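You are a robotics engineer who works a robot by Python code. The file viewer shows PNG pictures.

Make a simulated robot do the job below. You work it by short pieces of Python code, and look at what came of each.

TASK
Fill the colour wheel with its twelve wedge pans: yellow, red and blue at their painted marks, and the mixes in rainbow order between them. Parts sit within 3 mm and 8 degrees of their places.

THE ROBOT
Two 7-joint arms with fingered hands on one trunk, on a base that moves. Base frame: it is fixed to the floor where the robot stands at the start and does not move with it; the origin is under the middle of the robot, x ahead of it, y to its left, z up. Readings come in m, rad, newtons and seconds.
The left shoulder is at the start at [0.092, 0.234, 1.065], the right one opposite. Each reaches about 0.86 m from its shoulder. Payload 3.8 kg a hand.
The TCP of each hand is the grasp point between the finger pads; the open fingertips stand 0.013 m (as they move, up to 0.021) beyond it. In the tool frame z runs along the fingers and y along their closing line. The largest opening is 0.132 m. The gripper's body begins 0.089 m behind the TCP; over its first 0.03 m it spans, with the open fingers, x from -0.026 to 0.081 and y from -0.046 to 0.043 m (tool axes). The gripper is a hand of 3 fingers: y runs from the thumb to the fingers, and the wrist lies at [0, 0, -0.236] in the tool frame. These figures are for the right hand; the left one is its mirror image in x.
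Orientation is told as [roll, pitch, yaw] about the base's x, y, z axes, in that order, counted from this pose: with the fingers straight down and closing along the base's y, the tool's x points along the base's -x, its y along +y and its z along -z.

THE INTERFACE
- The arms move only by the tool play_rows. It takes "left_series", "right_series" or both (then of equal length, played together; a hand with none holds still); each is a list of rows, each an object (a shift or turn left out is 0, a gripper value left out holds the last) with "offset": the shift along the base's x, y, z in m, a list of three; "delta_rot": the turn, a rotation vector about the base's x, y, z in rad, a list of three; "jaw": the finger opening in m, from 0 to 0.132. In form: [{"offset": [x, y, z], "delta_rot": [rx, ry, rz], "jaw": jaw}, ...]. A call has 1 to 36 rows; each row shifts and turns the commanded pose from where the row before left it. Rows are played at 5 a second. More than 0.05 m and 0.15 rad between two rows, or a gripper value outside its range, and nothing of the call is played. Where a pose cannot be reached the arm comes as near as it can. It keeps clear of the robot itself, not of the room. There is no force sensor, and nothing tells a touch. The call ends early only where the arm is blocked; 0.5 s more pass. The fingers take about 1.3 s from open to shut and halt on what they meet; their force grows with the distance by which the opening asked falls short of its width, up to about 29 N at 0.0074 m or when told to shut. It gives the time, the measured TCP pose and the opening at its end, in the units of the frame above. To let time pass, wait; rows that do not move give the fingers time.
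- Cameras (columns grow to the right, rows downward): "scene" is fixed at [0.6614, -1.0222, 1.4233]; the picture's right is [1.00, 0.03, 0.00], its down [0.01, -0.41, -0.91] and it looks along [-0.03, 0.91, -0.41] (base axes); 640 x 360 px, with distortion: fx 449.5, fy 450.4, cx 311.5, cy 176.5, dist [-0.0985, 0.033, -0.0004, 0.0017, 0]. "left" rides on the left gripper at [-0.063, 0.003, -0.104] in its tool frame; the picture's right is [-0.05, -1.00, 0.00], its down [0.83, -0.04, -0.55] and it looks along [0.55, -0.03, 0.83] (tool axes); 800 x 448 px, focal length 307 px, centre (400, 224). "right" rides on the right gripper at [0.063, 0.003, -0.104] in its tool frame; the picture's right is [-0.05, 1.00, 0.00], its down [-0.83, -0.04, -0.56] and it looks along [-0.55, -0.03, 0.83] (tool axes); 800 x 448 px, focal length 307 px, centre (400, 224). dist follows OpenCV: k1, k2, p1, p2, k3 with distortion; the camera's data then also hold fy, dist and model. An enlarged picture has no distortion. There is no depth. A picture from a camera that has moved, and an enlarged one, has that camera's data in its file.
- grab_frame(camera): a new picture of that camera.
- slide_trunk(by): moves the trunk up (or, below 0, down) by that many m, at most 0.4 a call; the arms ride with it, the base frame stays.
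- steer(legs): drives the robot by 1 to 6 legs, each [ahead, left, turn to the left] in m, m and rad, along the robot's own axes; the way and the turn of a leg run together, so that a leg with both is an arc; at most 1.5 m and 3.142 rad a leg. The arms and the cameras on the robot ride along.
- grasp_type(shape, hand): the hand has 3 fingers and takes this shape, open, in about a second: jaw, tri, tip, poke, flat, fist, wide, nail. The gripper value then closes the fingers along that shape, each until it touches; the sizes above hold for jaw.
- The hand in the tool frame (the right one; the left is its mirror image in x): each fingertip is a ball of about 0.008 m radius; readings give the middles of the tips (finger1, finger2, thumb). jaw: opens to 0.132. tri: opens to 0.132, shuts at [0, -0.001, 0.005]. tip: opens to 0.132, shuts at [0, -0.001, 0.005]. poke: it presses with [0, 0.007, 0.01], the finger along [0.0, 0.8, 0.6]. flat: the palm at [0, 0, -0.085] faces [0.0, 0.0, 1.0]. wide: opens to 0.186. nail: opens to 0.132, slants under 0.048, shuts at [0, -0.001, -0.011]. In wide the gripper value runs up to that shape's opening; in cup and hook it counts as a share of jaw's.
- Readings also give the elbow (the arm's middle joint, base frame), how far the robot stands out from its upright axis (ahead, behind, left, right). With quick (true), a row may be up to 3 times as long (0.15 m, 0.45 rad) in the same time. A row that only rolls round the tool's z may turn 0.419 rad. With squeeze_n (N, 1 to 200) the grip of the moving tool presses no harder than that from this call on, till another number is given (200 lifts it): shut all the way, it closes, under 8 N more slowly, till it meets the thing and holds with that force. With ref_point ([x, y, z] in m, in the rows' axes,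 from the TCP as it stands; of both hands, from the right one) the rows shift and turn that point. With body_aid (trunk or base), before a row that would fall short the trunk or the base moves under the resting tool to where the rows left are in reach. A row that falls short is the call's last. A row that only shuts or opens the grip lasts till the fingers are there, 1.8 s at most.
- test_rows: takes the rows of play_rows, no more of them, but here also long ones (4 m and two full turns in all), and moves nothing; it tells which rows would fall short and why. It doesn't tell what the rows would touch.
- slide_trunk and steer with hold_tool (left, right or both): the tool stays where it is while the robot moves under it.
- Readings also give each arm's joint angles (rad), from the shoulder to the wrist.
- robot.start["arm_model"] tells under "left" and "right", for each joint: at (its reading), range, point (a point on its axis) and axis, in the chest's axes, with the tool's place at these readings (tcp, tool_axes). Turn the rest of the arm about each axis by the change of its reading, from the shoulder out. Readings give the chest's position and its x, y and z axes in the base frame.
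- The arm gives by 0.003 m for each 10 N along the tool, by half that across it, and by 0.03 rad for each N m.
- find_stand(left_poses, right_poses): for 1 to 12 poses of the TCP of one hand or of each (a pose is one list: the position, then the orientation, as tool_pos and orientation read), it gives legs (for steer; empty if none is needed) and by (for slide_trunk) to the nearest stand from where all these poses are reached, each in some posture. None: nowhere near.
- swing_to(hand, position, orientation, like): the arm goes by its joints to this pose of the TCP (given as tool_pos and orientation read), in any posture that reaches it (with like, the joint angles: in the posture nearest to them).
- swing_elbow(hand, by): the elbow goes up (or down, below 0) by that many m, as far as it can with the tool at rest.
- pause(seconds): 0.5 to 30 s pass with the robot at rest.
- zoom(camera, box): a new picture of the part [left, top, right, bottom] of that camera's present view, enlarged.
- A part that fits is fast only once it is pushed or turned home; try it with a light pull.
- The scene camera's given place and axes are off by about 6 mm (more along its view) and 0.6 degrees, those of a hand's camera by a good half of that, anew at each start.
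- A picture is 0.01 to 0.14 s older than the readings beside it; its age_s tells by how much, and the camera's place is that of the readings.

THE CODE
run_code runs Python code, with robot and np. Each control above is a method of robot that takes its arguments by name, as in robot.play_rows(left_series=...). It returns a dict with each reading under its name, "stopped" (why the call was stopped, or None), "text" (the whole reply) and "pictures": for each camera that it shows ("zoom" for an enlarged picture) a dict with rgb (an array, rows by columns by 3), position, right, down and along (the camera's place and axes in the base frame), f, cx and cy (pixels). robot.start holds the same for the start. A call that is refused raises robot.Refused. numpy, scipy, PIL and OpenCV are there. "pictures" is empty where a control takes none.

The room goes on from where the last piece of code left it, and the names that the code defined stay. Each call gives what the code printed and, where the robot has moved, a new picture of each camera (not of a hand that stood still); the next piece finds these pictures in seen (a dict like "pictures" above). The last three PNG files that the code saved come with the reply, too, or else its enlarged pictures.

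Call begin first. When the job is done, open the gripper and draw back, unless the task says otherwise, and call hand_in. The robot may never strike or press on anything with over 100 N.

Request:
begin()

```text
The code runs in /workdir/runs/start0.
time_s: 0.0
left_tool_pos: [0.3213, 0.3009, 1.0789]
left_orientation: [-0.001, 0.0, 0.002]
left_grip_width: 0.132
left_shape: jaw
left_fingertips: [[-0.0123, 0.0738, 0.0052], [0.0123, 0.074, 0.0043], [0.0001, -0.0759, 0.0039]]
left_joint angles: [2.136, 1.775, -0.801, 2.159, -0.845, 2.011, -0.454]
left_elbow: [0.1875, 0.5241, 1.1706]
right_tool_pos: [0.3725, 0.0131, 1.079]
right_orientation: [0.0, -0.001, 0.0]
right_grip_width: 0.1316
right_shape: jaw
right_fingertips: [[0.0121, 0.0734, 0.0048], [-0.012, 0.0741, 0.0049], [-0.0008, -0.0749, 0.004]]
right_joint angles: [2.316, 0.651, -0.867, 1.733, 1.991, -2.011, 0.192]
right_elbow: [0.3944, -0.2539, 1.1795]
trunk travel left (down, up): [-0.358, 0.124]
robot x, y, heading: [0.0019, -0.0008, 0.003]
stands out: [0.462, 0.28, 0.591, 0.315]
chest position: [0.0446, 0.0002, 1.056]
chest axes: [[0.8794, 0.0, -0.4761], [0.0, 1.0, 0.0], [0.4761, 0.0, 0.8794]]
at 0 s; pictures: scene, right, left
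```

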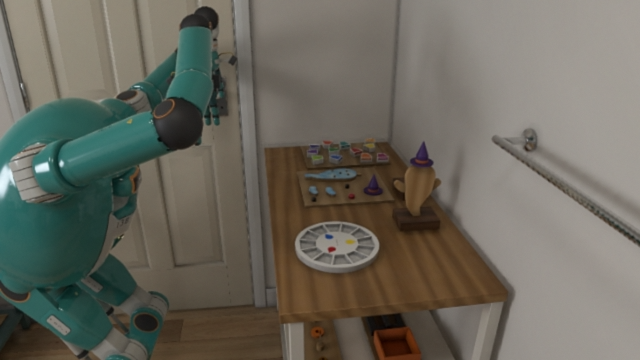

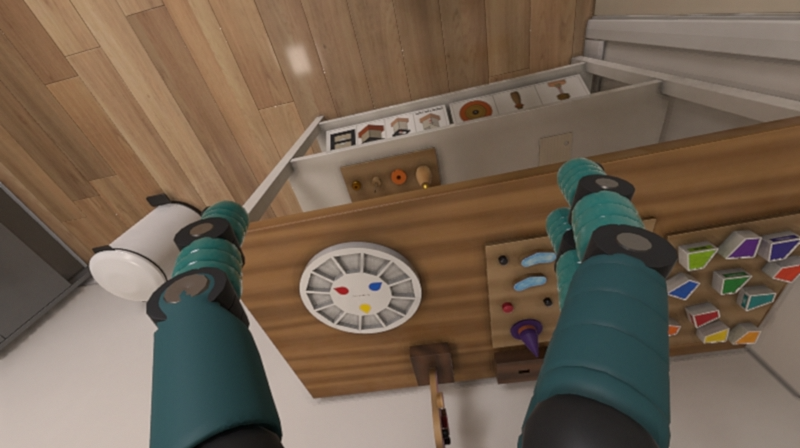

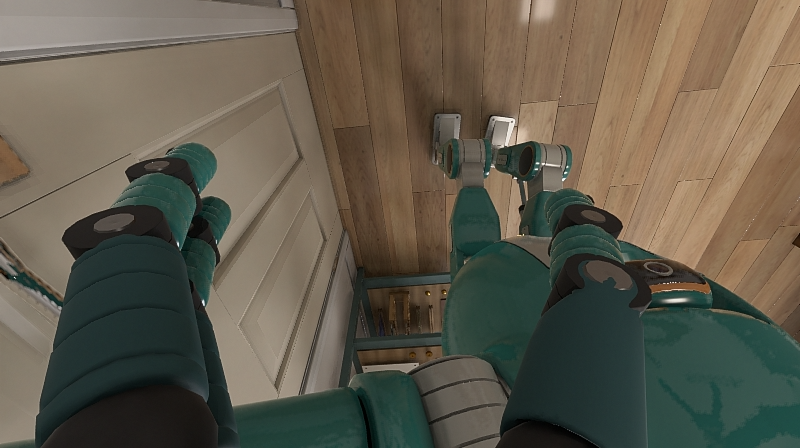

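```python
import json, pickle
from PIL import Image
s=robot.start
for k,v in s.items():
    if k not in('pictures',): print(k, v if k!='text' else '')
for c,p in s['pictures'].items():
    print(c,{k:v for k,v in p.items() if k!='rgb'})
z=robot.zoom(camera='scene',box=[280,200,400,290]); Image.fromarray(z['pictures']['zoom']['rgb']).save('a.png')
print({k:v for k,v in z['pictures']['zoom'].items() if k!='rgb'}, z['pictures']['zoom']['rgb'].shape)
z=robot.zoom(camera='scene',box=[290,125,410,210]); Image.fromarray(z['pictures']['zoom']['rgb']).save('b.png')
z=robot.zoom(camera='right',box=[640,210,800,360]); Image.fromarray(z['pictures']['zoom']['rgb']).save('c.png')
```

```text
stopped None
text 
time_s 0.0
left_tool_pos [0.3213, 0.3009, 1.0789]
left_orientation [-0.001, 0.0, 0.002]
left_grip_width 0.132
left_shape jaw
left_fingertips [[-0.0123, 0.0738, 0.0052], [0.0123, 0.074, 0.0043], [0.0001, -0.0759, 0.0039]]
left_joint angles [2.136, 1.775, -0.801, 2.159, -0.845, 2.011, -0.454]
left_elbow [0.1875, 0.5241, 1.1706]
right_tool_pos [0.3725, 0.0131, 1.079]
right_orientation [0.0, -0.001, 0.0]
right_grip_width 0.1316
right_shape jaw
right_fingertips [[0.0121, 0.0734, 0.0048], [-0.012, 0.0741, 0.0049], [-0.0008, -0.0749, 0.004]]
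right_joint angles [2.316, 0.651, -0.867, 1.733, 1.991, -2.011, 0.192]
right_elbow [0.3944, -0.2539, 1.1795]
trunk travel left (down, up) [-0.358, 0.124]
robot x, y, heading [0.0019, -0.0008, 0.003]
stands out [0.462, 0.28, 0.591, 0.315]
chest position [0.0446, 0.0002, 1.056]
chest axes [[0.8794, 0.0, -0.4761], [0.0, 1.0, 0.0], [0.4761, 0.0, 0.8794]]
arm_model {'left': {'at': [2.13698, 1.77465, -0.80146, 2.15932, -0.84456, 2.00992, -0.45379], 'range': [[-1.15192, 2.96706], [-0.40143, 2.56563], [-2.56563, 2.56563], [0.03491, 2.51327], [-2.86234, 2.86234], [-2.00713, 2.00713], [-3.00197, 3.00197]], 'point': [[0.02, 0.1739, 0.0], [0.0372, 0.2336, 0.0299], [0.0451, 0.3241, 0.0631], [0.0702, 0.5249, 0.1675], [0.0899, 0.4647, 0.2445], [0.1196, 0.3002, 0.3586], [0.1458, 0.3002, 0.3102]], 'axis': [[0.0, -0.9553, -0.2955], [-0.5363, -0.2494, 0.8063], [-0.081, -0.9357, -0.3434], [0.9697, 0.0056, -0.2441], [-0.1466, 0.8128, -0.5638], [0.79, 0.4392, 0.4278], [-0.4766, 0.0007, 0.8792]], 'slides': [False, False, False, False, False, False, False], 'tcp': [0.2322, 0.3, 0.1508], 'tool_axes': [[-0.8791, -0.0009, -0.4766], [-0.0004, 1.0, -0.0011], [0.4766, -0.0007, -0.8792]]}, 'right': {'at': [2.31658, 0.65171, -0.86795, 1.73329, 1.99212, -2.0101, 0.19164], 'range': [[-1.15192, 2.96706], [-0.40143, 2.56563], [-2.56563, 2.56563], [0.03491, 2.51327], [-2.86234, 2.86234], [-2.00713, 2.00713], [-3.00197, 3.00197]], 'point': [[0.02, -0.1739, 0.0], [0.035, -0.2328, 0.0327], [0.1017, -0.2464, 0.1014], [0.2501, -0.2522, 0.2739], [0.2353, -0.1675, 0.3244], [0.1637, 0.0123, 0.3835], [0.1898, 0.0123, 0.3351]], 'axis': [[0.0, -0.9553, 0.2955], [0.6785, -0.2171, -0.7018], [0.6896, -0.1408, 0.7104], [-0.6813, -0.4588, 0.5704], [-0.354, 0.8885, 0.2919], [0.8633, 0.1904, 0.4673], [0.476, 0.0, -0.8794]],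 'slides': [False, False, False, False, False, False, False], 'tcp': [0.2762, 0.0123, 0.1757], 'tool_axes': [[-0.8794, 0.0001, -0.476], [0.0001, 1.0, 0.0], [0.476, 0.0, -0.8794]]}}
scene {'position': array([ 0.6614, -1.0222,  1.4233]), 'right': array([0.9994, 0.0337, 0.    ]), 'down': array([ 0.0138, -0.4106, -0.9117]), 'along': array([-0.0307,  0.9112, -0.4108]), 'f': 449.5, 'cx': 311.5, 'cy': 176.5, 'fy': 450.4, 'dist': array([-0.0985,  0.033 , -0.0004,  0.0017,  0.    ]), 'model': 'radial', 'age_s': 0.083}
right {'position': array([0.3087, 0.0153, 1.1836]), 'right': array([0.0523, 0.9986, 0.0012]), 'down': array([ 0.8306, -0.0441,  0.5551]), 'along': array([ 0.5544, -0.028 , -0.8318]), 'f': 306.7, 'cx': 400.0, 'cy': 224.0, 'age_s': 0.044}
left {'position': array([0.3847, 0.3045, 1.1819]), 'right': array([ 0.0528, -0.9986,  0.0013]), 'down': array([-0.8312, -0.0432,  0.5543]), 'along': array([-0.5535, -0.0304, -0.8323]), 'f': 306.7, 'cx': 400.0, 'cy': 224.0, 'age_s': 0.042}
{'position': array([ 0.6614, -1.0222,  1.4233]), 'right': array([0.9994, 0.0337, 0.    ]), 'down': array([ 0.0138, -0.4106, -0.9117]), 'along': array([-0.0307,  0.9112, -0.4108]), 'f': 1772.5, 'cx': 206.5, 'cy': -92.7, 'age_s': 0.083} (358, 640, 3)
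at 0 s; pictures: a.png, b.png, c.png
```

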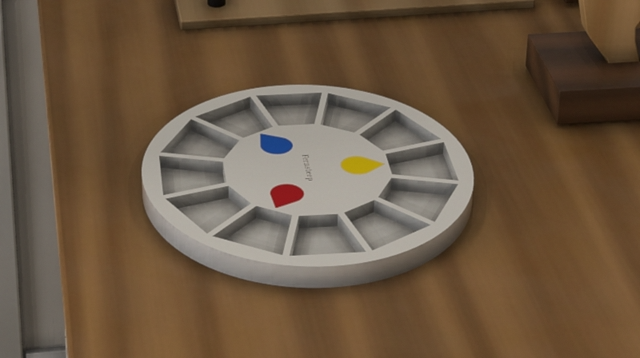

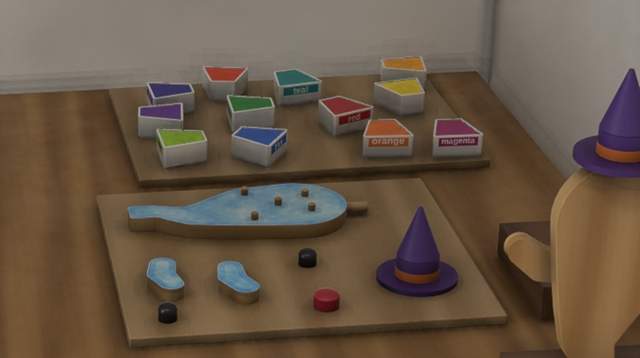

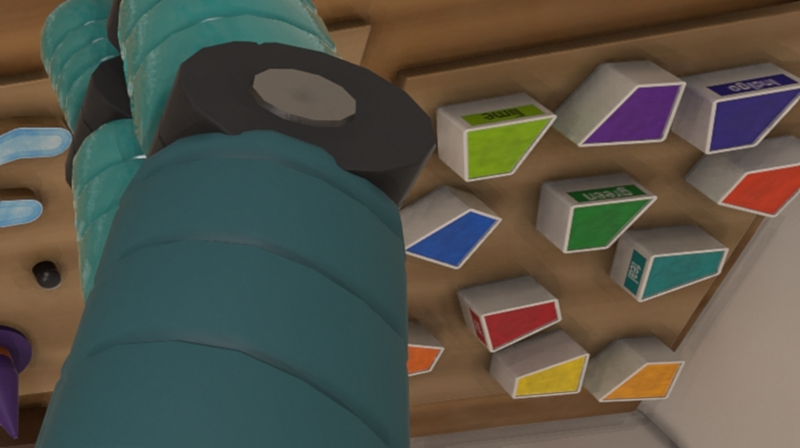

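```python
import cv2
from scipy.spatial.transform import Rotation as Rot
def ray(p,u,v):
    if 'dist' in p and p.get('dist') is not None:
        K=np.array([[p['f'],0,p['cx']],[0,p.get('fy',p['f']),p['cy']],[0,0,1]])
        x,y=cv2.undistortPoints(np.array([[[u,v]]],float),K,np.array(p['dist']))[0,0]
    else:
        x=(u-p['cx'])/p['f']; y=(v-p['cy'])/p.get('fy',p['f'])
    d=np.array(p['right'])*x+np.array(p['down'])*y+np.array(p['along'])
    return np.array(p['position']),d/np.linalg.norm(d)
def onz(p,u,v,z):
    o,d=ray(p,u,v); return o+d*(z-o[2])/d[2]
def tri(rays):
    A=np.zeros((3,3));b=np.zeros(3)
    for o,d in rays:
        M=np.eye(3)-np.outer(d,d);A+=M;b+=M@o
    X=np.linalg.solve(A,b)
    return X,[np.linalg.norm(np.cross(X-o,d)) for o,d in rays]
def proj(p,X):
    X=np.atleast_2d(X)-np.array(p['position'])
    z=X@np.array(p['along']);x=X@np.array(p['right'])/z;y=X@np.array(p['down'])/z
    if 'dist' in p:
        k1,k2,p1,p2,k3=p['dist'];r2=x*x+y*y
        f=1+k1*r2+k2*r2**2+k3*r2**3
        x,y=x*f+2*p1*x*y+p2*(r2+2*x*x),y*f+p1*(r2+2*y*y)+2*p2*x*y
    return np.stack([p['f']*x+p['cx'],p.get('fy',p['f'])*y+p['cy']],-1)
S=robot.start['pictures']['scene'];R=robot.start['pictures']['right']
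for n,a,b in [('yellow',(351,241.5),(365.5,308)),('red',(332,249),(342,290.5)),('blue',(329,236.5),(375.5,286.5)),('lime',(318,157),(699,258)),('amber',(370,142.5),(750,335)),('corner',(509,294),(313,397)),('hat tip',(374,174),(537,357))]:
    print(n,tri([ray(S,*a),ray(R,*b)]))
z=robot.zoom(camera='right',box=[290,230,430,345]); Image.fromarray(z['pictures']['zoom']['rgb']).save('c.png')
```

```text
yellow (array([ 0.72761955, -0.06693226,  0.81666882]), [np.float64(8.816041732275312e-05), np.float64(8.816041732255235e-05)])
red (array([ 0.68070065, -0.1014585 ,  0.81711238]), [np.float64(0.0008737009526267873), np.float64(0.0008737009526267067)])
blue (array([ 0.67371914, -0.04452427,  0.81736846]), [np.float64(0.0012024484282990144), np.float64(0.0012024484282990467)])
lime (array([0.63297705, 0.45161857, 0.83094205]), [np.float64(0.003714049363085209), np.float64(0.003714049363085099)])
amber (array([0.83501235, 0.64572262, 0.82115166]), [np.float64(0.0001980435962309446), np.float64(0.00019804359623096208)])
corner (array([ 1.06688   , -0.23724544,  0.79377115]), [np.float64(0.000509025594123293), np.float64(0.000509025594123356)])
hat tip (array([0.80860619, 0.22807645, 0.869876  ]), [np.float64(0.0009252372155201344), np.float64(0.0009252372155203758)])
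at 0 s; pictures: c.png
```

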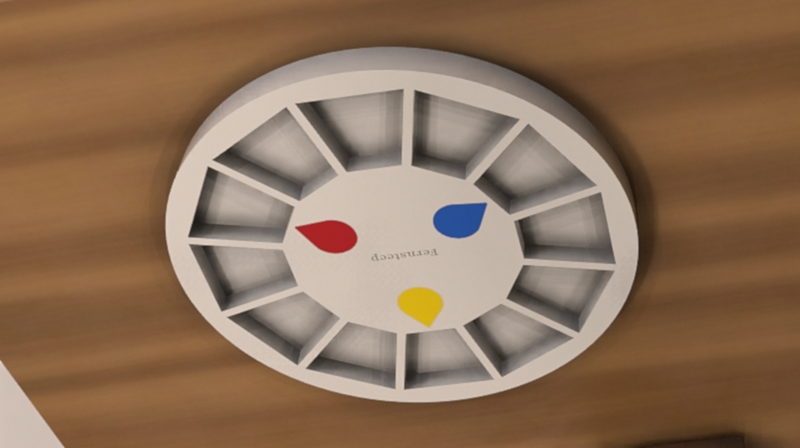

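```python
np.set_printoptions(precision=4,suppress=True)
for n,a in [('FR',(279,315)),('BR',(509,294)),('FL',(264,148)),('BL',(388,143)),('statue base',(400,230)),('statue base',(440,227)),('board2',(304,207)),('board2',(395,201)),('board2',(297,171)),('board1',(307,169)),('board1',(391,165))]:
    print(n,onz(S,*a,0.795))
for n,a in [('door bottom',(170,312)),('door bottom',(254,307)),('skirting',(275,305))]:
    print(n,onz(S,*a,0.0))
L=robot.start['pictures']['left']
for n,a in [('door bottom',(301,60)),('door bottom',(345,230)),('foot',(447,114)),('foot',(505,117))]:
    print(n,onz(L,*a,0.0))
print(tri([ray(S,423,141),ray(R,447,470)]))
for x,y in [(0.84,0.65),(0.63,0.45),(0.69,-0.07)]:
  for yaw in [0,1.57,3.14,-1.57]:
    for h in ['left','right']:
        try:
            r=robot.find_stand(**{h+'_poses':[[x,y,0.82,0,0,yaw]]})
            print(x,y,yaw,h,{k:v for k,v in r.items() if k in('legs','by')} or r['text'])
        except Exception as e: print(e)
```

```text
FR [ 0.5712 -0.3151  0.795 ]
BR [ 1.0666 -0.2381  0.795 ]
FL [0.4169 0.6395 0.795 ]
BL [0.9157 0.7145 0.795 ]
statue base [0.8652 0.0284 0.795 ]
statue base [0.9778 0.0469 0.795 ]
board2 [0.5996 0.1515 0.795 ]
board2 [0.8745 0.1989 0.795 ]
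board2 [0.5622 0.4164 0.795 ]
board1 [0.5964 0.4352 0.795 ]
board1 [0.8983 0.4821 0.795 ]
door bottom [-0.0551  0.5737  0.    ]
door bottom [0.3338 0.6296 0.    ]
skirting [0.4315 0.6482 0.    ]
door bottom [0.2527 0.6343 0.    ]
door bottom [-0.4485  0.5171  0.    ]
foot [0.1012 0.112  0.    ]
foot [ 0.1018 -0.1073  0.    ]
(array([0.9051, 0.0638, 1.0165]), [np.float64(0.02024894562460015), np.float64(0.02024894562460039)])
0.84 0.65 0 left {'legs': [[0.15, 0.3, 0.0], [0.0, 0.0, -0.524]], 'by': 0.0}
0.84 0.65 0 right {'legs': [[0.15, 0.3, 0.0], [0.0, 0.0, 1.571]], 'by': 0.0}
0.84 0.65 1.57 left {'legs': [[0.15, 0.3, 0.0], [0.0, 0.0, -0.524]], 'by': 0.0}
0.84 0.65 1.57 right {'legs': [[0.15, 0.3, 0.0], [0.0, 0.0, 1.571]], 'by': 0.0}
0.84 0.65 3.14 left {'legs': [[0.15, 0.3, 0.0], [0.0, 0.0, -0.524]], 'by': 0.0}
0.84 0.65 3.14 right {'legs': [[0.15, 0.3, 0.0], [0.0, 0.0, 1.571]], 'by': 0.0}
0.84 0.65 -1.57 left {'legs': [[0.15, 0.3, 0.0], [0.0, 0.0, -0.524]], 'by': 0.0}
0.84 0.65 -1.57 right {'legs': [[0.15, 0.3, 0.0], [0.0, 0.0, 1.571]], 'by': 0.0}
0.63 0.45 0 left {'legs': [[0.075, 0.075, 0.0]], 'by': 0.0}
0.63 0.45 0 right {'legs': [[0.15, 0.3, 0.0], [0.0, 0.0, 0.262]], 'by': 0.0}
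0.63 0.45 1.57 left {'legs': [[0.075, 0.075, 0.0]], 'by': 0.0}
0.63 0.45 1.57 right {'legs': [[0.15, 0.3, 0.0], [0.0, 0.0, 0.262]], 'by': 0.0}
0.63 0.45 3.14 left {'legs': [[0.075, 0.075, 0.0]], 'by': 0.0}
0.63 0.45 3.14 right {'legs': [[0.15, 0.3, 0.0], [0.0, 0.0, 0.262]], 'by': 0.0}
0.63 0.45 -1.57 left {'legs': [[0.075, 0.075, 0.0]], 'by': 0.0}
0.63 0.45 -1.57 right {'legs': [[0.15, 0.3, 0.0], [0.0, 0.0, 0.262]], 'by': 0.0}
0.69 -0.07 0 left {'legs': [[0.15, -0.15, 0.0]], 'by': 0.0}
0.69 -0.07 0 right {'legs': [[0.15, 0.0, 0.0]], 'by': 0.0}
0.69 -0.07 1.57 left {'legs': [[0.15, -0.15, 0.0]], 'by': 0.0}
0.69 -0.07 1.57 right {'legs': [[0.15, 0.0, 0.0]], 'by': 0.0}
0.69 -0.07 3.14 left {'legs': [[0.15, -0.15, 0.0]], 'by': 0.0}
0.69 -0.07 3.14 right {'legs': [[0.15, 0.0, 0.0]], 'by': 0.0}
0.69 -0.07 -1.57 left {'legs': [[0.15, -0.15, 0.0]], 'by': 0.0}
0.69 -0.07 -1.57 right {'legs': [[0.15, 0.0, 0.0]], 'by': 0.0}
at 0 s; pictures: scene
```

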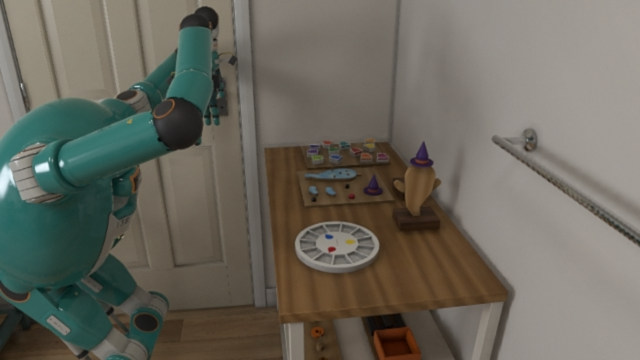

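```python
AM=robot.start['arm_model']
def fk(hand,q,chest_p,chest_ax,full=False):
    m=AM[hand];Rm=np.eye(3);t=np.zeros(3);pts=[];axs=[]
    for i in range(7):
        p=np.array(m['point'][i]);a=np.array(m['axis'][i]);a=a/np.linalg.norm(a)
        pts.append(Rm@p+t);axs.append(Rm@a)
        Ri=Rot.from_rotvec(a*(q[i]-m['at'][i])).as_matrix()
        t=t+Rm@(p-Ri@p);Rm=Rm@Ri
    tcp=Rm@np.array(m['tcp'])+t; T=Rm@np.array(m['tool_axes']).T
    C=np.array(chest_ax).T;cp=np.array(chest_p)
    if full: return C@tcp+cp,C@T,[C@p+cp for p in pts],[C@a for a in axs]
    return C@tcp+cp,C@T
R0=np.diag([-1.,1,-1])
def ori2R(o): return Rot.from_euler('xyz',o).as_matrix()@R0
def R2ori(M): return Rot.from_matrix(M@R0.T).as_euler('xyz')
st=robot.start
for h in['left','right']:
    p,T,pts,_=fk(h,st[h+'_joint angles'],st['chest position'],st['chest axes'],True)
    print(h,p,R2ori(T),pts[1],pts[3],pts[5])
for q in [[0,0,0,0.04,0,0,0],[0,0.2,0,1.5,0,0,0],[0.3,0.2,0,1.5,0,0,0],[0.3,0.2,0,2.3,0,0,0],[0.5,0.2,0,0.3,0,0,0]]:
    p,T,pts,_=fk('left',q,st['chest position'],st['chest axes'],True)
    print(q,p,R2ori(T),pts[3],pts[5])
z=robot.zoom(camera='scene',box=[0,200,320,360]); Image.fromarray(z['pictures']['zoom']['rgb']).save('a.png')
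z=robot.zoom(camera='left',box=[400,90,640,260]); Image.fromarray(z['pictures']['zoom']['rgb']).save('b.png')
z=robot.zoom(camera='scene',box=[160,0,320,140]); Image.fromarray(z['pictures']['zoom']['rgb']).save('c.png')
```

```text
left [0.3206 0.3006 1.078 ] [ 0.0002 -0.      0.0016] [0.0916 0.2338 1.0646] [0.186  0.5251 1.1698] [0.3206 0.3006 1.3143]
right [0.3713 0.0126 1.079 ] [ 0.     -0.0004 -0.0004] [ 0.091  -0.2326  1.0681] [ 0.395  -0.2518  1.1776] [0.3712 0.0126 1.3153]
[0, 0, 0, 0.04, 0, 0, 0] [-0.3272  0.243   0.2825] [-0.4563 -0.     -1.5706] [-0.0654  0.243   0.7488] [-0.223   0.243   0.4946]
[0, 0.2, 0, 1.5, 0, 0, 0] [0.3729 0.3205 0.4439] [ 0.9952  0.1755 -1.6669] [-0.0623  0.3071  0.7545] [0.1734 0.3172 0.5706]
[0.3, 0.2, 0, 1.5, 0, 0, 0] [0.5405 0.2662 0.5527] [ 1.2889  0.1651 -1.6953] [0.0361 0.3    0.7272] [0.3139 0.2837 0.6176]
[0.3, 0.2, 0, 2.3, 0, 0, 0] [0.5061 0.2017 0.9628] [ 2.0889  0.1651 -1.6953] [0.0361 0.3    0.7272] [0.3047 0.2462 0.8473]
[0.5, 0.2, 0, 0.3, 0, 0, 0] [0.2364 0.3566 0.2114] [ 0.2847  0.1628 -1.7153] [0.1038 0.2905 0.7253] [0.1654 0.3298 0.4352]
at 0 s; pictures: a.png, b.png, c.png
```

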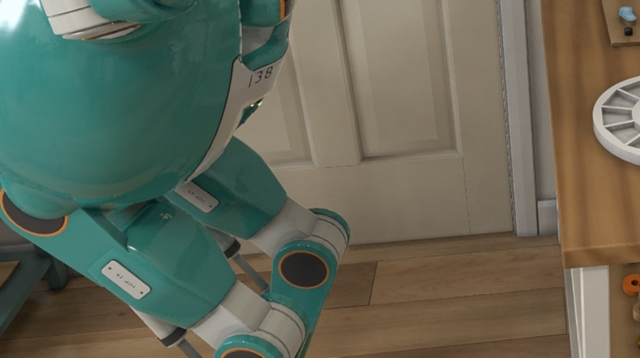

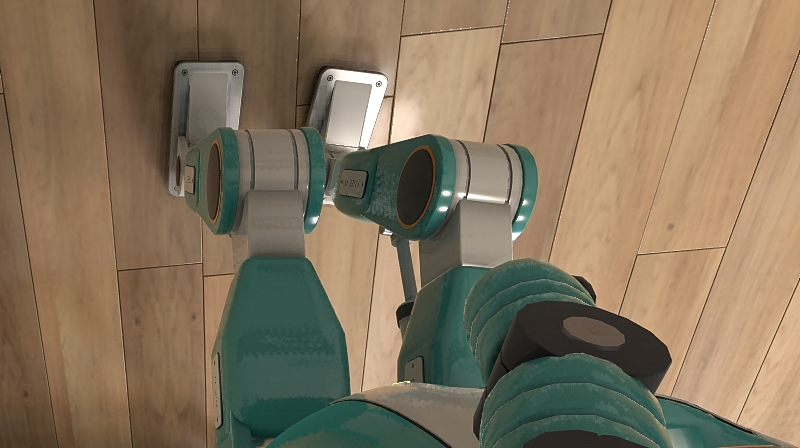

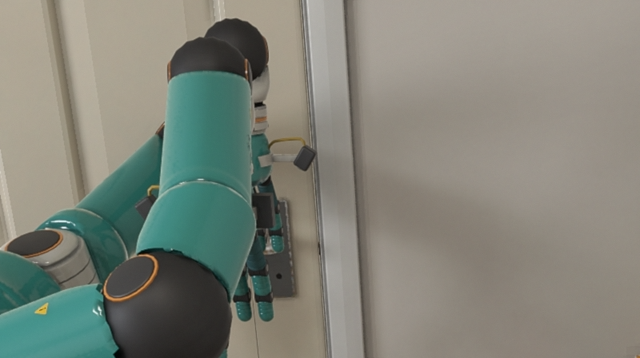

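```python
def ony(p,u,v,y):
    o,d=ray(p,u,v); return o+d*(y-o[1])/d[1]
print('left knee disc',ony(S,146,321,0.055),'front',ony(S,168,305,0.16), tri([ray(S,160,300),ray(L,480,140)]))
print('belly',ony(S,140,220,0.0),ony(S,128,235,0.0))
TH=np.radians(8.9)
RM=Rot.from_euler('z',TH).as_matrix()
def room(X): return np.array(X)@RM
def base(U): return RM@np.array(U)
print('handle plate',room(ony(S,222,95,0.61)))
print('rail', tri([ray(S,496,140),ray(S,496,140.1)])[0] if 0 else '')
o,d=ray(S,529,139); 
for t in np.linspace(0.8,1.4,7): print(room(o+d*t))
```

```text
left knee disc [0.0918 0.055  0.4206] front [0.1281 0.16   0.3998] (array([0.1449, 0.0991, 0.4692]), [np.float64(0.013206039617173), np.float64(0.01320603961717307)])
belly [0.1642 0.     0.827 ] [0.1215 0.     0.7785]
handle plate [0.3627 0.5606 1.0156]
rail 
[ 0.928  -0.483   1.1849]
[ 0.9821 -0.4044  1.1551]
[ 1.0362 -0.3257  1.1253]
[ 1.0903 -0.2471  1.0954]
[ 1.1444 -0.1684  1.0656]
[ 1.1984 -0.0897  1.0358]
[ 1.2525 -0.0111  1.006 ]
at 0 s; pictures: none, as the robot has not moved
```

```python
def show(r,keys=('stopped','time_s','right_tool_pos','right_orientation','right_grip_width','right_joint angles','right_elbow','robot x, y, heading','stands out')):
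    print({k:r.get(k) for k in keys})
r=robot.steer(legs=[[0,-0.15,0]]); show(r); print(r['text'])
q=[0.2,0.2,0,0.25,0,0,0]
p,T,pts,_=fk('left',q,r['chest position'],r['chest axes'],True); print(p,R2ori(T),pts[3])
try:
    r=robot.swing_to(hand='left',position=list(map(float,p)),orientation=list(map(float,R2ori(T))),like=q); print(r['text'])
except robot.Refused as e: print('refused',e)
```

```text
{'stopped': None, 'time_s': 2.3, 'right_tool_pos': [0.3725, -0.1351, 1.0796], 'right_orientation': [0.0, -0.001, 0.0], 'right_grip_width': 0.1316, 'right_joint angles': [2.316, 0.651, -0.867, 1.733, 1.991, -2.011, 0.192], 'right_elbow': [0.396, -0.3967, 1.1786], 'robot x, y, heading': [-0.0021, -0.1526, 0.004], 'stands out': [0.462, 0.28, 0.591, 0.316]}
time_s: 2.3
left_tool_pos: [0.322, 0.1521, 1.0785]
left_orientation: [-0.001, 0.0, 0.0]
left_grip_width: 0.132
left_shape: jaw
left_fingertips: [[-0.0123, 0.0738, 0.0052], [0.0123, 0.074, 0.0043], [0.0001, -0.0759, 0.0039]]
left_joint angles: [2.136, 1.775, -0.801, 2.159, -0.845, 2.011, -0.454]
left_elbow: [0.1848, 0.3782, 1.1704]
right_tool_pos: [0.3725, -0.1351, 1.0796]
right_orientation: [0.0, -0.001, 0.0]
right_grip_width: 0.1316
right_shape: jaw
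right_fingertips: [[0.0121, 0.0734, 0.0048], [-0.012, 0.0741, 0.0049], [-0.0008, -0.0749, 0.004]]
right_joint angles: [2.316, 0.651, -0.867, 1.733, 1.991, -2.011, 0.192]
right_elbow: [0.396, -0.3967, 1.1786]
trunk travel left (down, up): [-0.358, 0.124]
robot x, y, heading: [-0.0021, -0.1526, 0.004]
stands out: [0.462, 0.28, 0.591, 0.316]
chest position: [0.0448, -0.147, 1.0562]
chest axes: [[0.8794, 0.0001, -0.4761], [0.0001, 1.0, 0.0004], [0.4761, -0.0004, 0.8794]]
[-0.0476  0.2516  0.2096] [-0.059   0.168  -1.6855] [0.0028 0.1563 0.7334]
time_s: 5.9
left_tool_pos: [0.3216, 0.05, 0.9149]
left_orientation: [-2.764, 1.108, -1.837]
left_grip_width: 0.132
left_shape: jaw
left_fingertips: [[-0.0123, 0.0738, 0.0052], [0.0123, 0.074, 0.0043], [0.0001, -0.0759, 0.0039]]
left_joint angles: [0.852, 1.185, -0.716, 1.677, -0.044, 1.747, -0.424]
left_elbow: [0.2148, 0.3575, 0.9125]
right_tool_pos: [0.3721, -0.1352, 1.0797]
right_orientation: [0.0, -0.001, 0.0]
right_grip_width: 0.1316
right_shape: jaw
right_fingertips: [[0.0121, 0.0734, 0.0048], [-0.012, 0.0741, 0.0049], [-0.0008, -0.0749, 0.004]]
right_joint angles: [2.316, 0.653, -0.869, 1.735, 1.991, -2.007, 0.19]
right_elbow: [0.3939, -0.3996, 1.1785]
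trunk travel left (down, up): [-0.358, 0.123]
robot x, y, heading: [-0.0021, -0.1528, 0.004]
stands out: [0.519, 0.28, 0.578, 0.316]
chest position: [0.0443, -0.1471, 1.0567]
chest axes: [[0.8799, 0.0001, -0.4751], [0.0, 1.0, 0.0002], [0.4751, -0.0002, 0.8799]]
stopped (left hand): the arm was blocked; the commanded pose is now the measured one
at 6 s; pictures: scene, right, left
```

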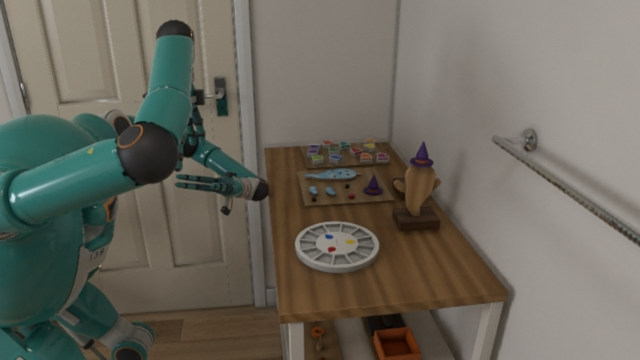

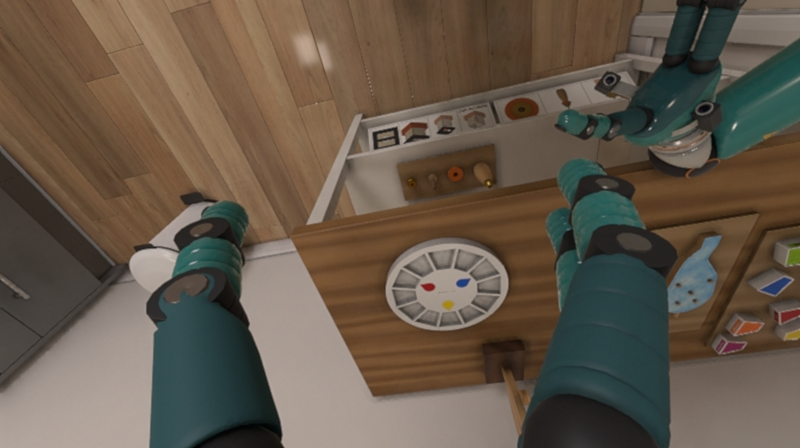

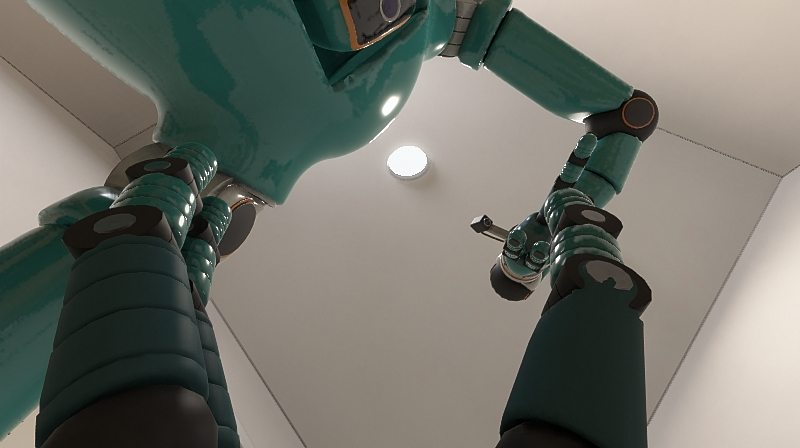

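```python
q0=np.array([2.136, 1.775, -0.801, 2.159, -0.845, 2.011, -0.454]);q1=np.array([0.2,0.2,0,0.25,0,0,0])
p,T,pts,_=fk('left',r['left_joint angles'],r['chest position'],r['chest axes'],True); print('now',room(p),room(pts[3]),room(pts[5]))
for s in np.linspace(0,1,11):
    p,T,pts,_=fk('left',q0+(q1-q0)*s,r['chest position'],r['chest axes'],True); print(round(s,1),room(p),room(pts[3]),room(pts[5]))
a=robot.start['pictures']['scene']['rgb'].astype(float);b=seen['scene']['rgb'].astype(float)
d=np.clip(np.abs(a-b)*6,0,255).astype(np.uint8)
Image.fromarray(np.hstack([b.astype(np.uint8)[120:340,240:520],d[120:340,240:520]])).resize((1120,440)).save('a.png')
```

```text
now [ 0.3252 -0.0004  0.9151] [0.2649 0.321  0.9149] [0.4849 0.1435 0.8171]
0.0 [0.3401 0.1019 1.0791] [0.2418 0.3446 1.1708] [0.3399 0.1019 1.3154]
0.1 [0.3735 0.0238 1.0776] [0.2884 0.3235 1.1491] [0.4169 0.0981 1.2978]
0.2 [ 0.4173 -0.0433  1.0813] [0.3259 0.3031 1.1083] [0.4941 0.1015 1.2516]
0.3 [ 0.4829 -0.0873  1.0791] [0.3489 0.2843 1.0526] [0.5624 0.1138 1.1744]
0.4 [ 0.5708 -0.0971  1.0491] [0.3533 0.2675 0.9873] [0.6096 0.1353 1.0668]
0.5 [ 0.6631 -0.0664  0.9672] [0.3374 0.2522 0.919 ] [0.6228 0.1642 0.9345]
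0.6 [0.7222 0.003  0.821 ] [0.3012 0.2375 0.8543] [0.5901 0.1964 0.789 ]
0.7 [0.7019 0.0975 0.6228] [0.2471 0.2219 0.7993] [0.5048 0.2255 0.6476]
0.8 [0.5675 0.1921 0.4147] [0.1794 0.2038 0.7591] [0.368  0.2436 0.5304]
0.9 [0.317  0.2546 0.2578] [0.1038 0.1815 0.7369] [0.191  0.2421 0.4573]
1.0 [-0.0077  0.2556  0.21  ] [0.0268 0.1538 0.7338] [-0.0051  0.2139  0.4426]
at 6 s; pictures: a.png
```

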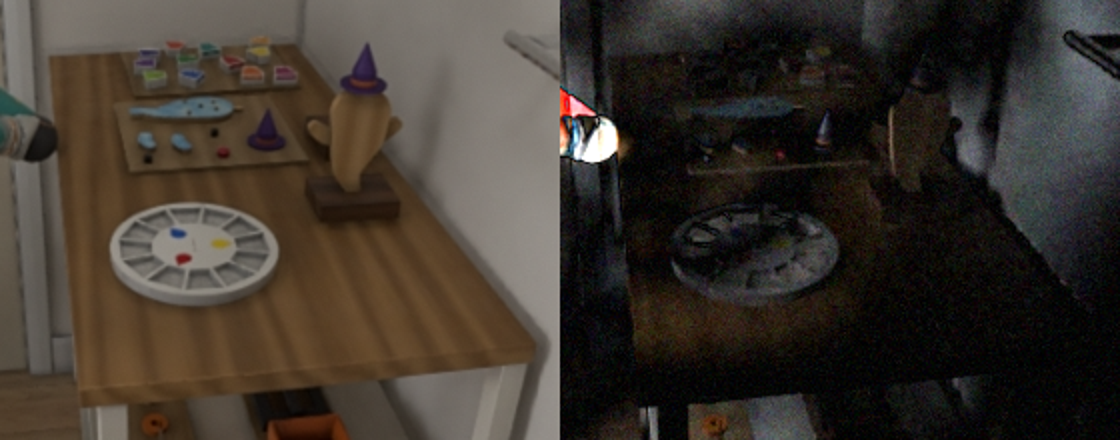

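```python
r=robot.play_rows(left_series=[{'offset':[-0.01,0,0.015]}]*3); show(r,('stopped','left_tool_pos','left_joint angles','left_elbow','stands out'))
p,T,pts,_=fk('left',r['left_joint angles'],r['chest position'],r['chest axes'],True); print('now',room(p),room(pts[3]),room(pts[5]))
for a in [(360,272),(445,272),(358,340)]: print(room(onz(L,*a,0.0)),room(onz(L,*a,0.3)))
q0=np.array(r['left_joint angles'])
W=[q0,np.array([0.3,0.9,-0.5,1.7,0,1.0,-0.3]),np.array([-0.1,0.5,-0.1,1.3,0,0.3,0]),np.array([0.15,0.2,0,0.25,0,0,0])]
for a,b in zip(W[:-1],W[1:]):
  for s in np.linspace(0,1,5):
    p,T,pts,_=fk('left',a+(b-a)*s,r['chest position'],r['chest axes'],True); print(round(s,2),room(p),room(pts[3]),room(pts[5]))
```

```text
{'stopped': None, 'left_tool_pos': [0.2911, 0.0494, 0.9595], 'left_joint angles': [0.784, 1.316, -0.642, 1.883, 0.031, 1.655, -0.422], 'left_elbow': [0.1927, 0.3805, 0.9484], 'stands out': [0.49, 0.28, 0.6, 0.316]}
now [0.2955 0.0041 0.9601] [0.249  0.3465 0.9481] [0.4558 0.148  0.8628]
[-0.6312  0.5564  0.    ] [-0.3625  0.4764  0.3   ]
[-0.6766  0.1194  0.    ] [-0.3965  0.1503  0.3   ]
[-1.187  0.667  0.   ] [-0.7773  0.5589  0.3   ]
0.0 [0.2955 0.0041 0.9601] [0.249  0.3465 0.9481] [0.4558 0.148  0.8628]
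0.25 [ 0.3209 -0.0237  0.9208] [0.2274 0.342  0.9106] [0.435  0.1514 0.8104]
0.5 [ 0.3464 -0.0428  0.8734] [0.198  0.3362 0.8768] [0.406  0.1558 0.76  ]
0.75 [ 0.3683 -0.0516  0.8168] [0.1618 0.3286 0.8479] [0.3691 0.1606 0.7128]
1.0 [ 0.3817 -0.0494  0.7506] [0.1201 0.3188 0.8254] [0.3245 0.1653 0.67  ]
0.0 [ 0.3817 -0.0494  0.7506] [0.1201 0.3188 0.8254] [0.3245 0.1653 0.67  ]
0.25 [ 0.4178 -0.0091  0.6744] [0.0825 0.3067 0.8101] [0.2958 0.1898 0.6361]
0.5 [0.4266 0.0544 0.5885] [0.0429 0.2926 0.8003] [0.2551 0.2163 0.6039]
0.75 [0.3972 0.1342 0.4998] [0.0022 0.2761 0.7963] [0.2014 0.2427 0.5757]
1.0 [0.3225 0.2195 0.4184] [-0.0382  0.2573  0.798 ] [0.1346 0.2661 0.554 ]
0.0 [0.3225 0.2195 0.4184] [-0.0382  0.2573  0.798 ] [0.1346 0.2661 0.554 ]
0.25 [0.259  0.266  0.3364] [-0.0278  0.2342  0.7792] [0.1014 0.2738 0.5124]
0.5 [0.1707 0.2903 0.2719] [-0.016   0.2098  0.7628] [0.06   0.2686 0.4796]
0.75 [0.065  0.2898 0.2305] [-0.003   0.1843  0.749 ] [0.0134 0.2506 0.4578]
1.0 [-0.0493  0.2663  0.2177] [0.0107 0.1578 0.7379] [-0.0353  0.2214  0.4494]
at 7 s; pictures: scene, left
```

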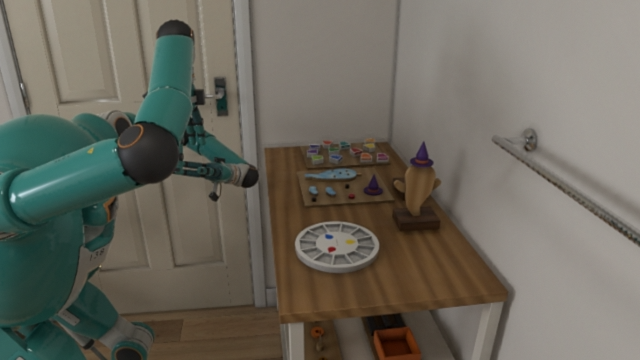

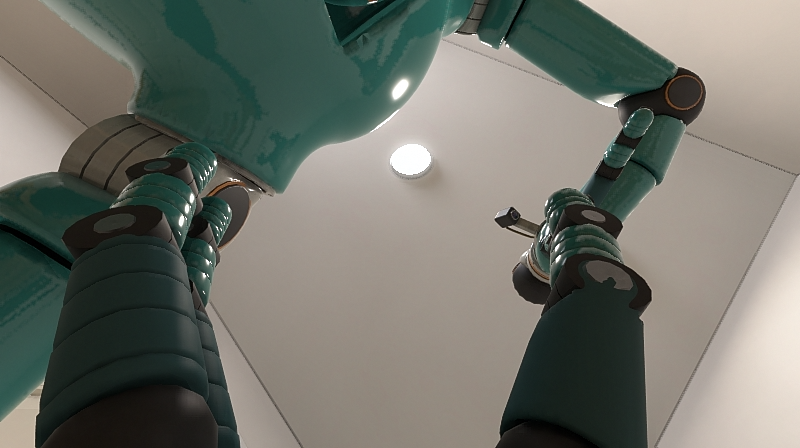

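```python
r=robot.steer(legs=[[-0.12,0,0]]); show(r,('stopped','robot x, y, heading'))
def rows_from_poses(P):
    rows=[]
    for (p0,T0),(p1,T1) in zip(P[:-1],P[1:]):
        rows.append({'offset':[float(x) for x in p1-p0],'delta_rot':[float(x) for x in Rot.from_matrix(T1@T0.T).as_rotvec()]})
    return rows
def jpath(hand,qa,qb,n,r):
    return [fk(hand,qa+(qb-qa)*s,r['chest position'],r['chest axes']) for s in np.linspace(0,1,n+1)]
rows=rows_from_poses(jpath('left',np.array(r['left_joint angles']),W[1],12,r))
rows[0]['jaw']=0.02
print(robot.test_rows(left_series=rows)['text'])
r=robot.play_rows(left_series=rows); show(r,('stopped','left_tool_pos','left_joint angles','left_elbow','stands out'))
```

```text
{'stopped': None, 'robot x, y, heading': [-0.1205, -0.1456, 0.003]}
every row is in reach
left fingertips at the last pose, as now bent (base frame): [[0.202, -0.011, 0.785], [0.212, 0.001, 0.803], [0.329, 0.017, 0.711]]
{'stopped': None, 'left_tool_pos': [0.266, 0.0098, 0.7514], 'left_joint angles': [0.428, 1.051, -0.752, 1.709, 0.276, 1.025, -0.529], 'left_elbow': [-0.0092, 0.3556, 0.8565], 'stands out': [0.462, 0.28, 0.579, 0.316]}
at 12 s; pictures: scene, right, left
```

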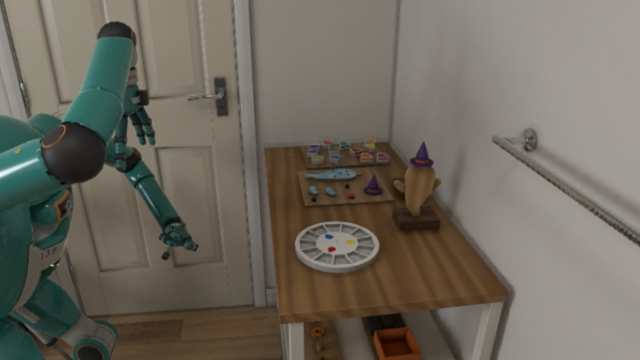

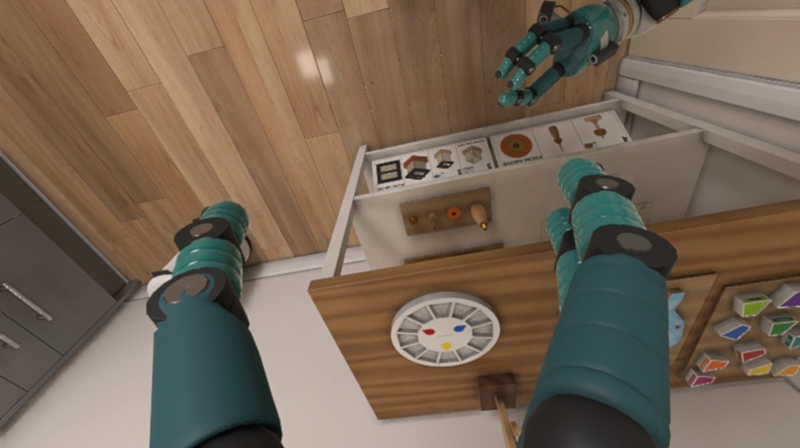

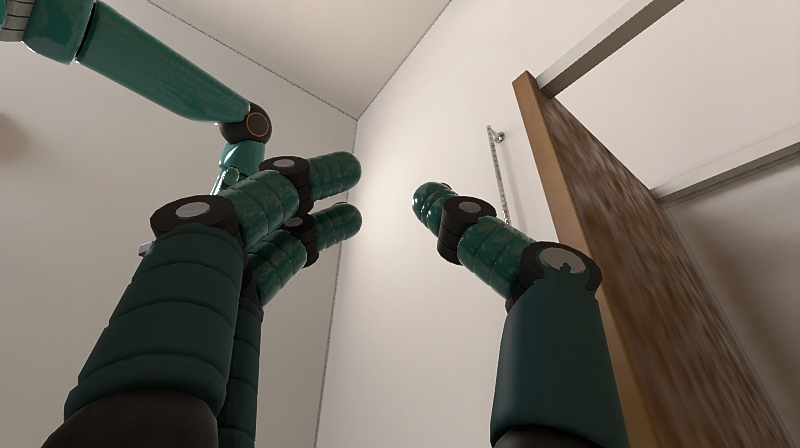

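```python
rows=rows_from_poses(jpath('left',np.array(r['left_joint angles']),W[2],16,r))
print(robot.test_rows(left_series=rows)['text'])
r=robot.play_rows(left_series=rows); show(r,('stopped','left_tool_pos','left_joint angles','left_elbow','stands out'))
if not r['stopped']:
    rows=rows_from_poses(jpath('left',np.array(r['left_joint angles']),np.array([0.0,0.2,0,0.6,0,0,0]),18,r))
    print(robot.test_rows(left_series=rows)['text'])
    r=robot.play_rows(left_series=rows); show(r,('stopped','left_tool_pos','left_joint angles','left_elbow','stands out'))
```

```text
every row is in reach
left fingertips at the last pose, as now bent (base frame): [[0.174, 0.246, 0.424], [0.181, 0.267, 0.432], [0.159, 0.274, 0.401]]
{'stopped': None, 'left_tool_pos': [0.1664, 0.2643, 0.4179], 'left_joint angles': [-0.042, 0.707, -0.422, 1.304, 0.892, 0.403, -0.639], 'left_elbow': [-0.1641, 0.2954, 0.8186], 'stands out': [0.462, 0.28, 0.518, 0.316]}
every row is in reach
left fingertips at the last pose, as now bent (base frame): [[-0.135, 0.238, 0.224], [-0.133, 0.262, 0.228], [-0.171, 0.254, 0.223]]
{'stopped': None, 'left_tool_pos': [-0.1512, 0.2497, 0.2304], 'left_joint angles': [-0.005, 0.215, -0.047, 0.6, 0.888, 0.016, -0.838], 'left_elbow': [-0.182, 0.1602, 0.7589], 'stands out': [0.462, 0.28, 0.421, 0.316]}
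at 20 s; pictures: scene, left
```

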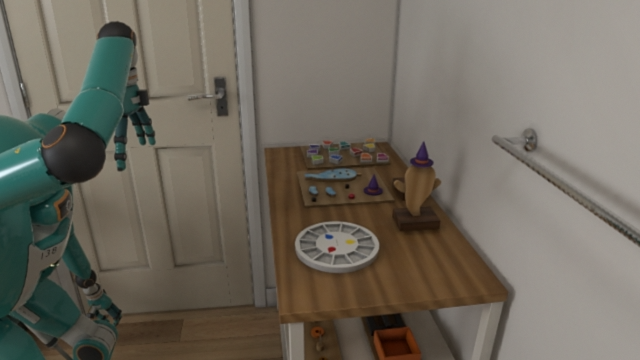

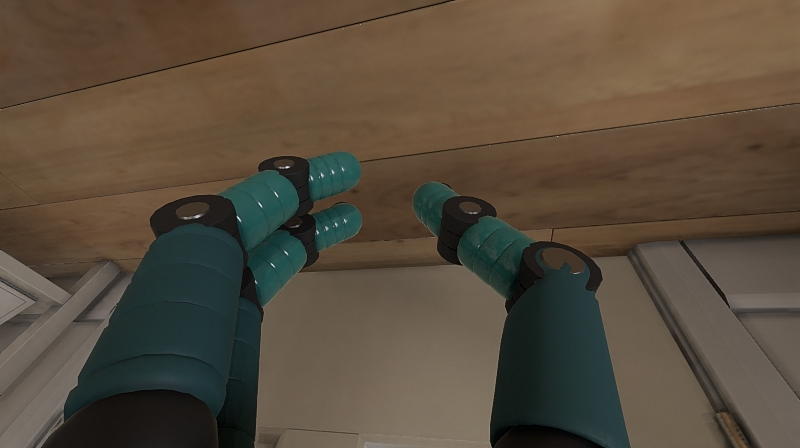

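```python
rows=[{'offset':[-0.015,-0.012,0.001]}]*5
r=robot.play_rows(left_series=rows); show(r,('stopped','left_tool_pos','left_joint angles','left_elbow','stands out'))
def wrap(a): return (a+np.pi)%(2*np.pi)-np.pi
def drive(u,v,h,last):
    x,y,hd=last['robot x, y, heading'];T=base([u,v,0]);H=np.radians(h)+TH
    d=np.array([T[0]-x,T[1]-y]);c,s=np.cos(hd),np.sin(hd)
    dl=np.array([c*d[0]+s*d[1],-s*d[0]+c*d[1]]);dh=wrap(H-hd)
    legs=[]
    if np.linalg.norm(dl)>0.012: legs.append([float(dl[0]),float(dl[1]),0.0])
    if abs(dh)>0.02: legs.append([0.0,0.0,float(dh)])
    if not legs: return last
    return robot.steer(legs=legs)
r=drive(0.12,0.08,0,r); show(r)
```

```text
{'stopped': None, 'left_tool_pos': [-0.2261, 0.1904, 0.2349], 'left_joint angles': [-0.052, 0.15, -0.253, 0.473, 0.867, 0.246, -0.679], 'left_elbow': [-0.1979, 0.1375, 0.7607], 'stands out': [0.462, 0.28, 0.36, 0.316]}
{'stopped': None, 'time_s': 24.6, 'right_tool_pos': [0.4723, 0.1604, 1.08], 'right_orientation': [0.001, -0.001, 0.155], 'right_grip_width': 0.1316, 'right_joint angles': [2.316, 0.653, -0.871, 1.735, 1.991, -2.007, 0.19], 'right_elbow': [0.5366, -0.0943, 1.1784], 'robot x, y, heading': [0.1074, 0.0901, 0.155], 'stands out': [0.462, 0.28, 0.36, 0.316]}
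at 25 s; pictures: scene, right, left
```

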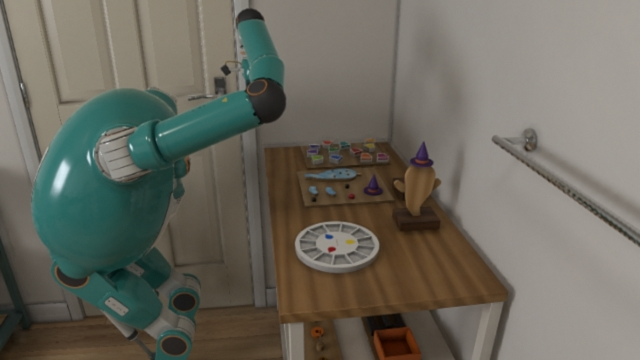

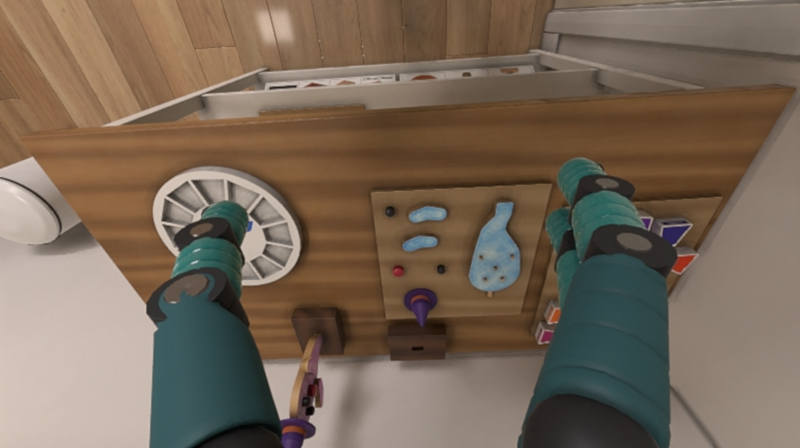

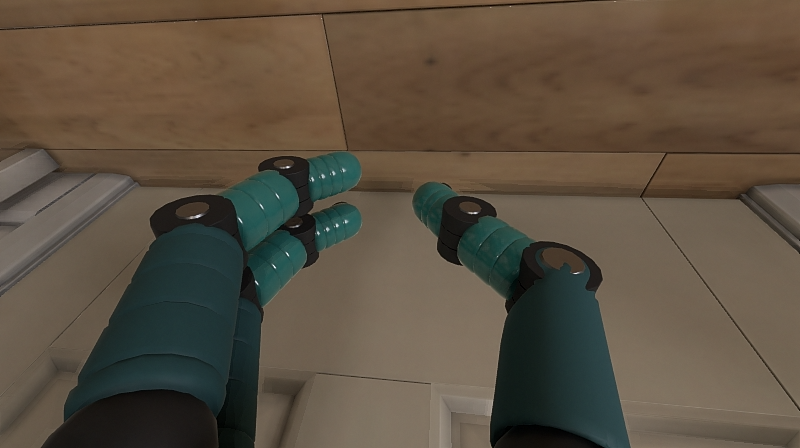

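```python
G={}
def upd(r):
    G['r']=r; return r
def reinit(r):
    upd(r); G['p']=room(r['right_tool_pos']); G['R']=RM.T@ori2R(r['right_orientation'])
    G['yaw']=R2ori(G['R'])[2]
def meas(r=None):
    r=r or G['r']; return room(r['right_tool_pos']), RM.T@ori2R(r['right_orientation'])
def Ry(yaw,tilt=0.0,roll=0.0):
    # yaw about z; tilt about the tool's y
    return Rot.from_euler('z',yaw).as_matrix()@R0@Rot.from_euler('y',tilt).as_matrix()@Rot.from_euler('x',roll).as_matrix()
def mkrows(p,yaw=None,tilt=0.0,step=0.03,astep=0.13,jaw=None,nmin=1,Rt=None):
    p=np.array(p,float);p0=G['p'];Ra=G['R'];y0=G['yaw']
    if yaw is None: yaw=y0
    Rb=Ry(yaw,tilt) if Rt is None else Rt
    A=Rot.from_euler('z',-y0).as_matrix()@Ra;B=Rot.from_euler('z',-yaw).as_matrix()@Rb
    rv=Rot.from_matrix(B@A.T).as_rotvec()
    n=int(max(nmin,np.ceil(np.linalg.norm(p-p0)/step),np.ceil(np.hypot(abs(yaw-y0),np.linalg.norm(rv))/astep)))
    P=[]
    for s in np.linspace(0,1,n+1):
        P.append((base(p0+(p-p0)*s),RM@Rot.from_euler('z',y0+(yaw-y0)*s).as_matrix()@Rot.from_rotvec(rv*s).as_matrix()@A))
    rows=rows_from_poses(P)
    if jaw is not None: rows[0]['jaw']=float(jaw)
    return rows,p,Rb,yaw
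class Stop(Exception): pass
def move(p,yaw=None,tilt=0.0,step=0.03,astep=0.13,jaw=None,nmin=1,Rt=None,test=True,**kw):
    rows,p,Rb,yaw=mkrows(p,yaw,tilt,step,astep,jaw,nmin,Rt)
    for i in range(0,len(rows),36):
        if test:
            t=robot.test_rows(right_series=rows[i:i+36])['text']
            if not t.startswith('every row is in reach'): raise Stop(t)
        r=upd(robot.play_rows(right_series=rows[i:i+36],**kw))
        if r['stopped']:
            y=G['yaw'];reinit(r); raise Stop(r['text'])
    G['p'],G['R'],G['yaw']=p,Rb,yaw
    return r
def stat():
    r=G['r'];p,M=meas()
    print('t',r['time_s'],'tcp',p,'cmd',G['p'],'ori',R2ori(M),'yaw',round(G['yaw'],4),'w',r['right_grip_width'],'q',r['right_joint angles'],'elb',room(r['right_elbow']))
r=drive(0.21,0.08,0,r); reinit(r); stat()
move([0.64,-0.178,0.97],0.0); stat()
```

```text
t 26.2 tcp [0.581  0.0944 1.0801] cmd [0.581  0.0944 1.0801] ori [ 0.001  -0.001  -0.0013] yaw -0.0013 w 0.1316 q [2.316, 0.653, -0.871, 1.735, 1.991, -2.007, 0.19] elb [ 0.6052 -0.1712  1.1809]
t 28.7 tcp [ 0.6396 -0.1786  0.9712] cmd [ 0.64  -0.178  0.97 ] ori [ 0.002  -0.001  -0.0003] yaw 0.0 w 0.1316 q [2.051, 1.557, -1.136, 2.072, 1.939, -1.723, -0.532] elb [ 0.4662 -0.419   1.1493]
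at 29 s; pictures: scene, right, left
```

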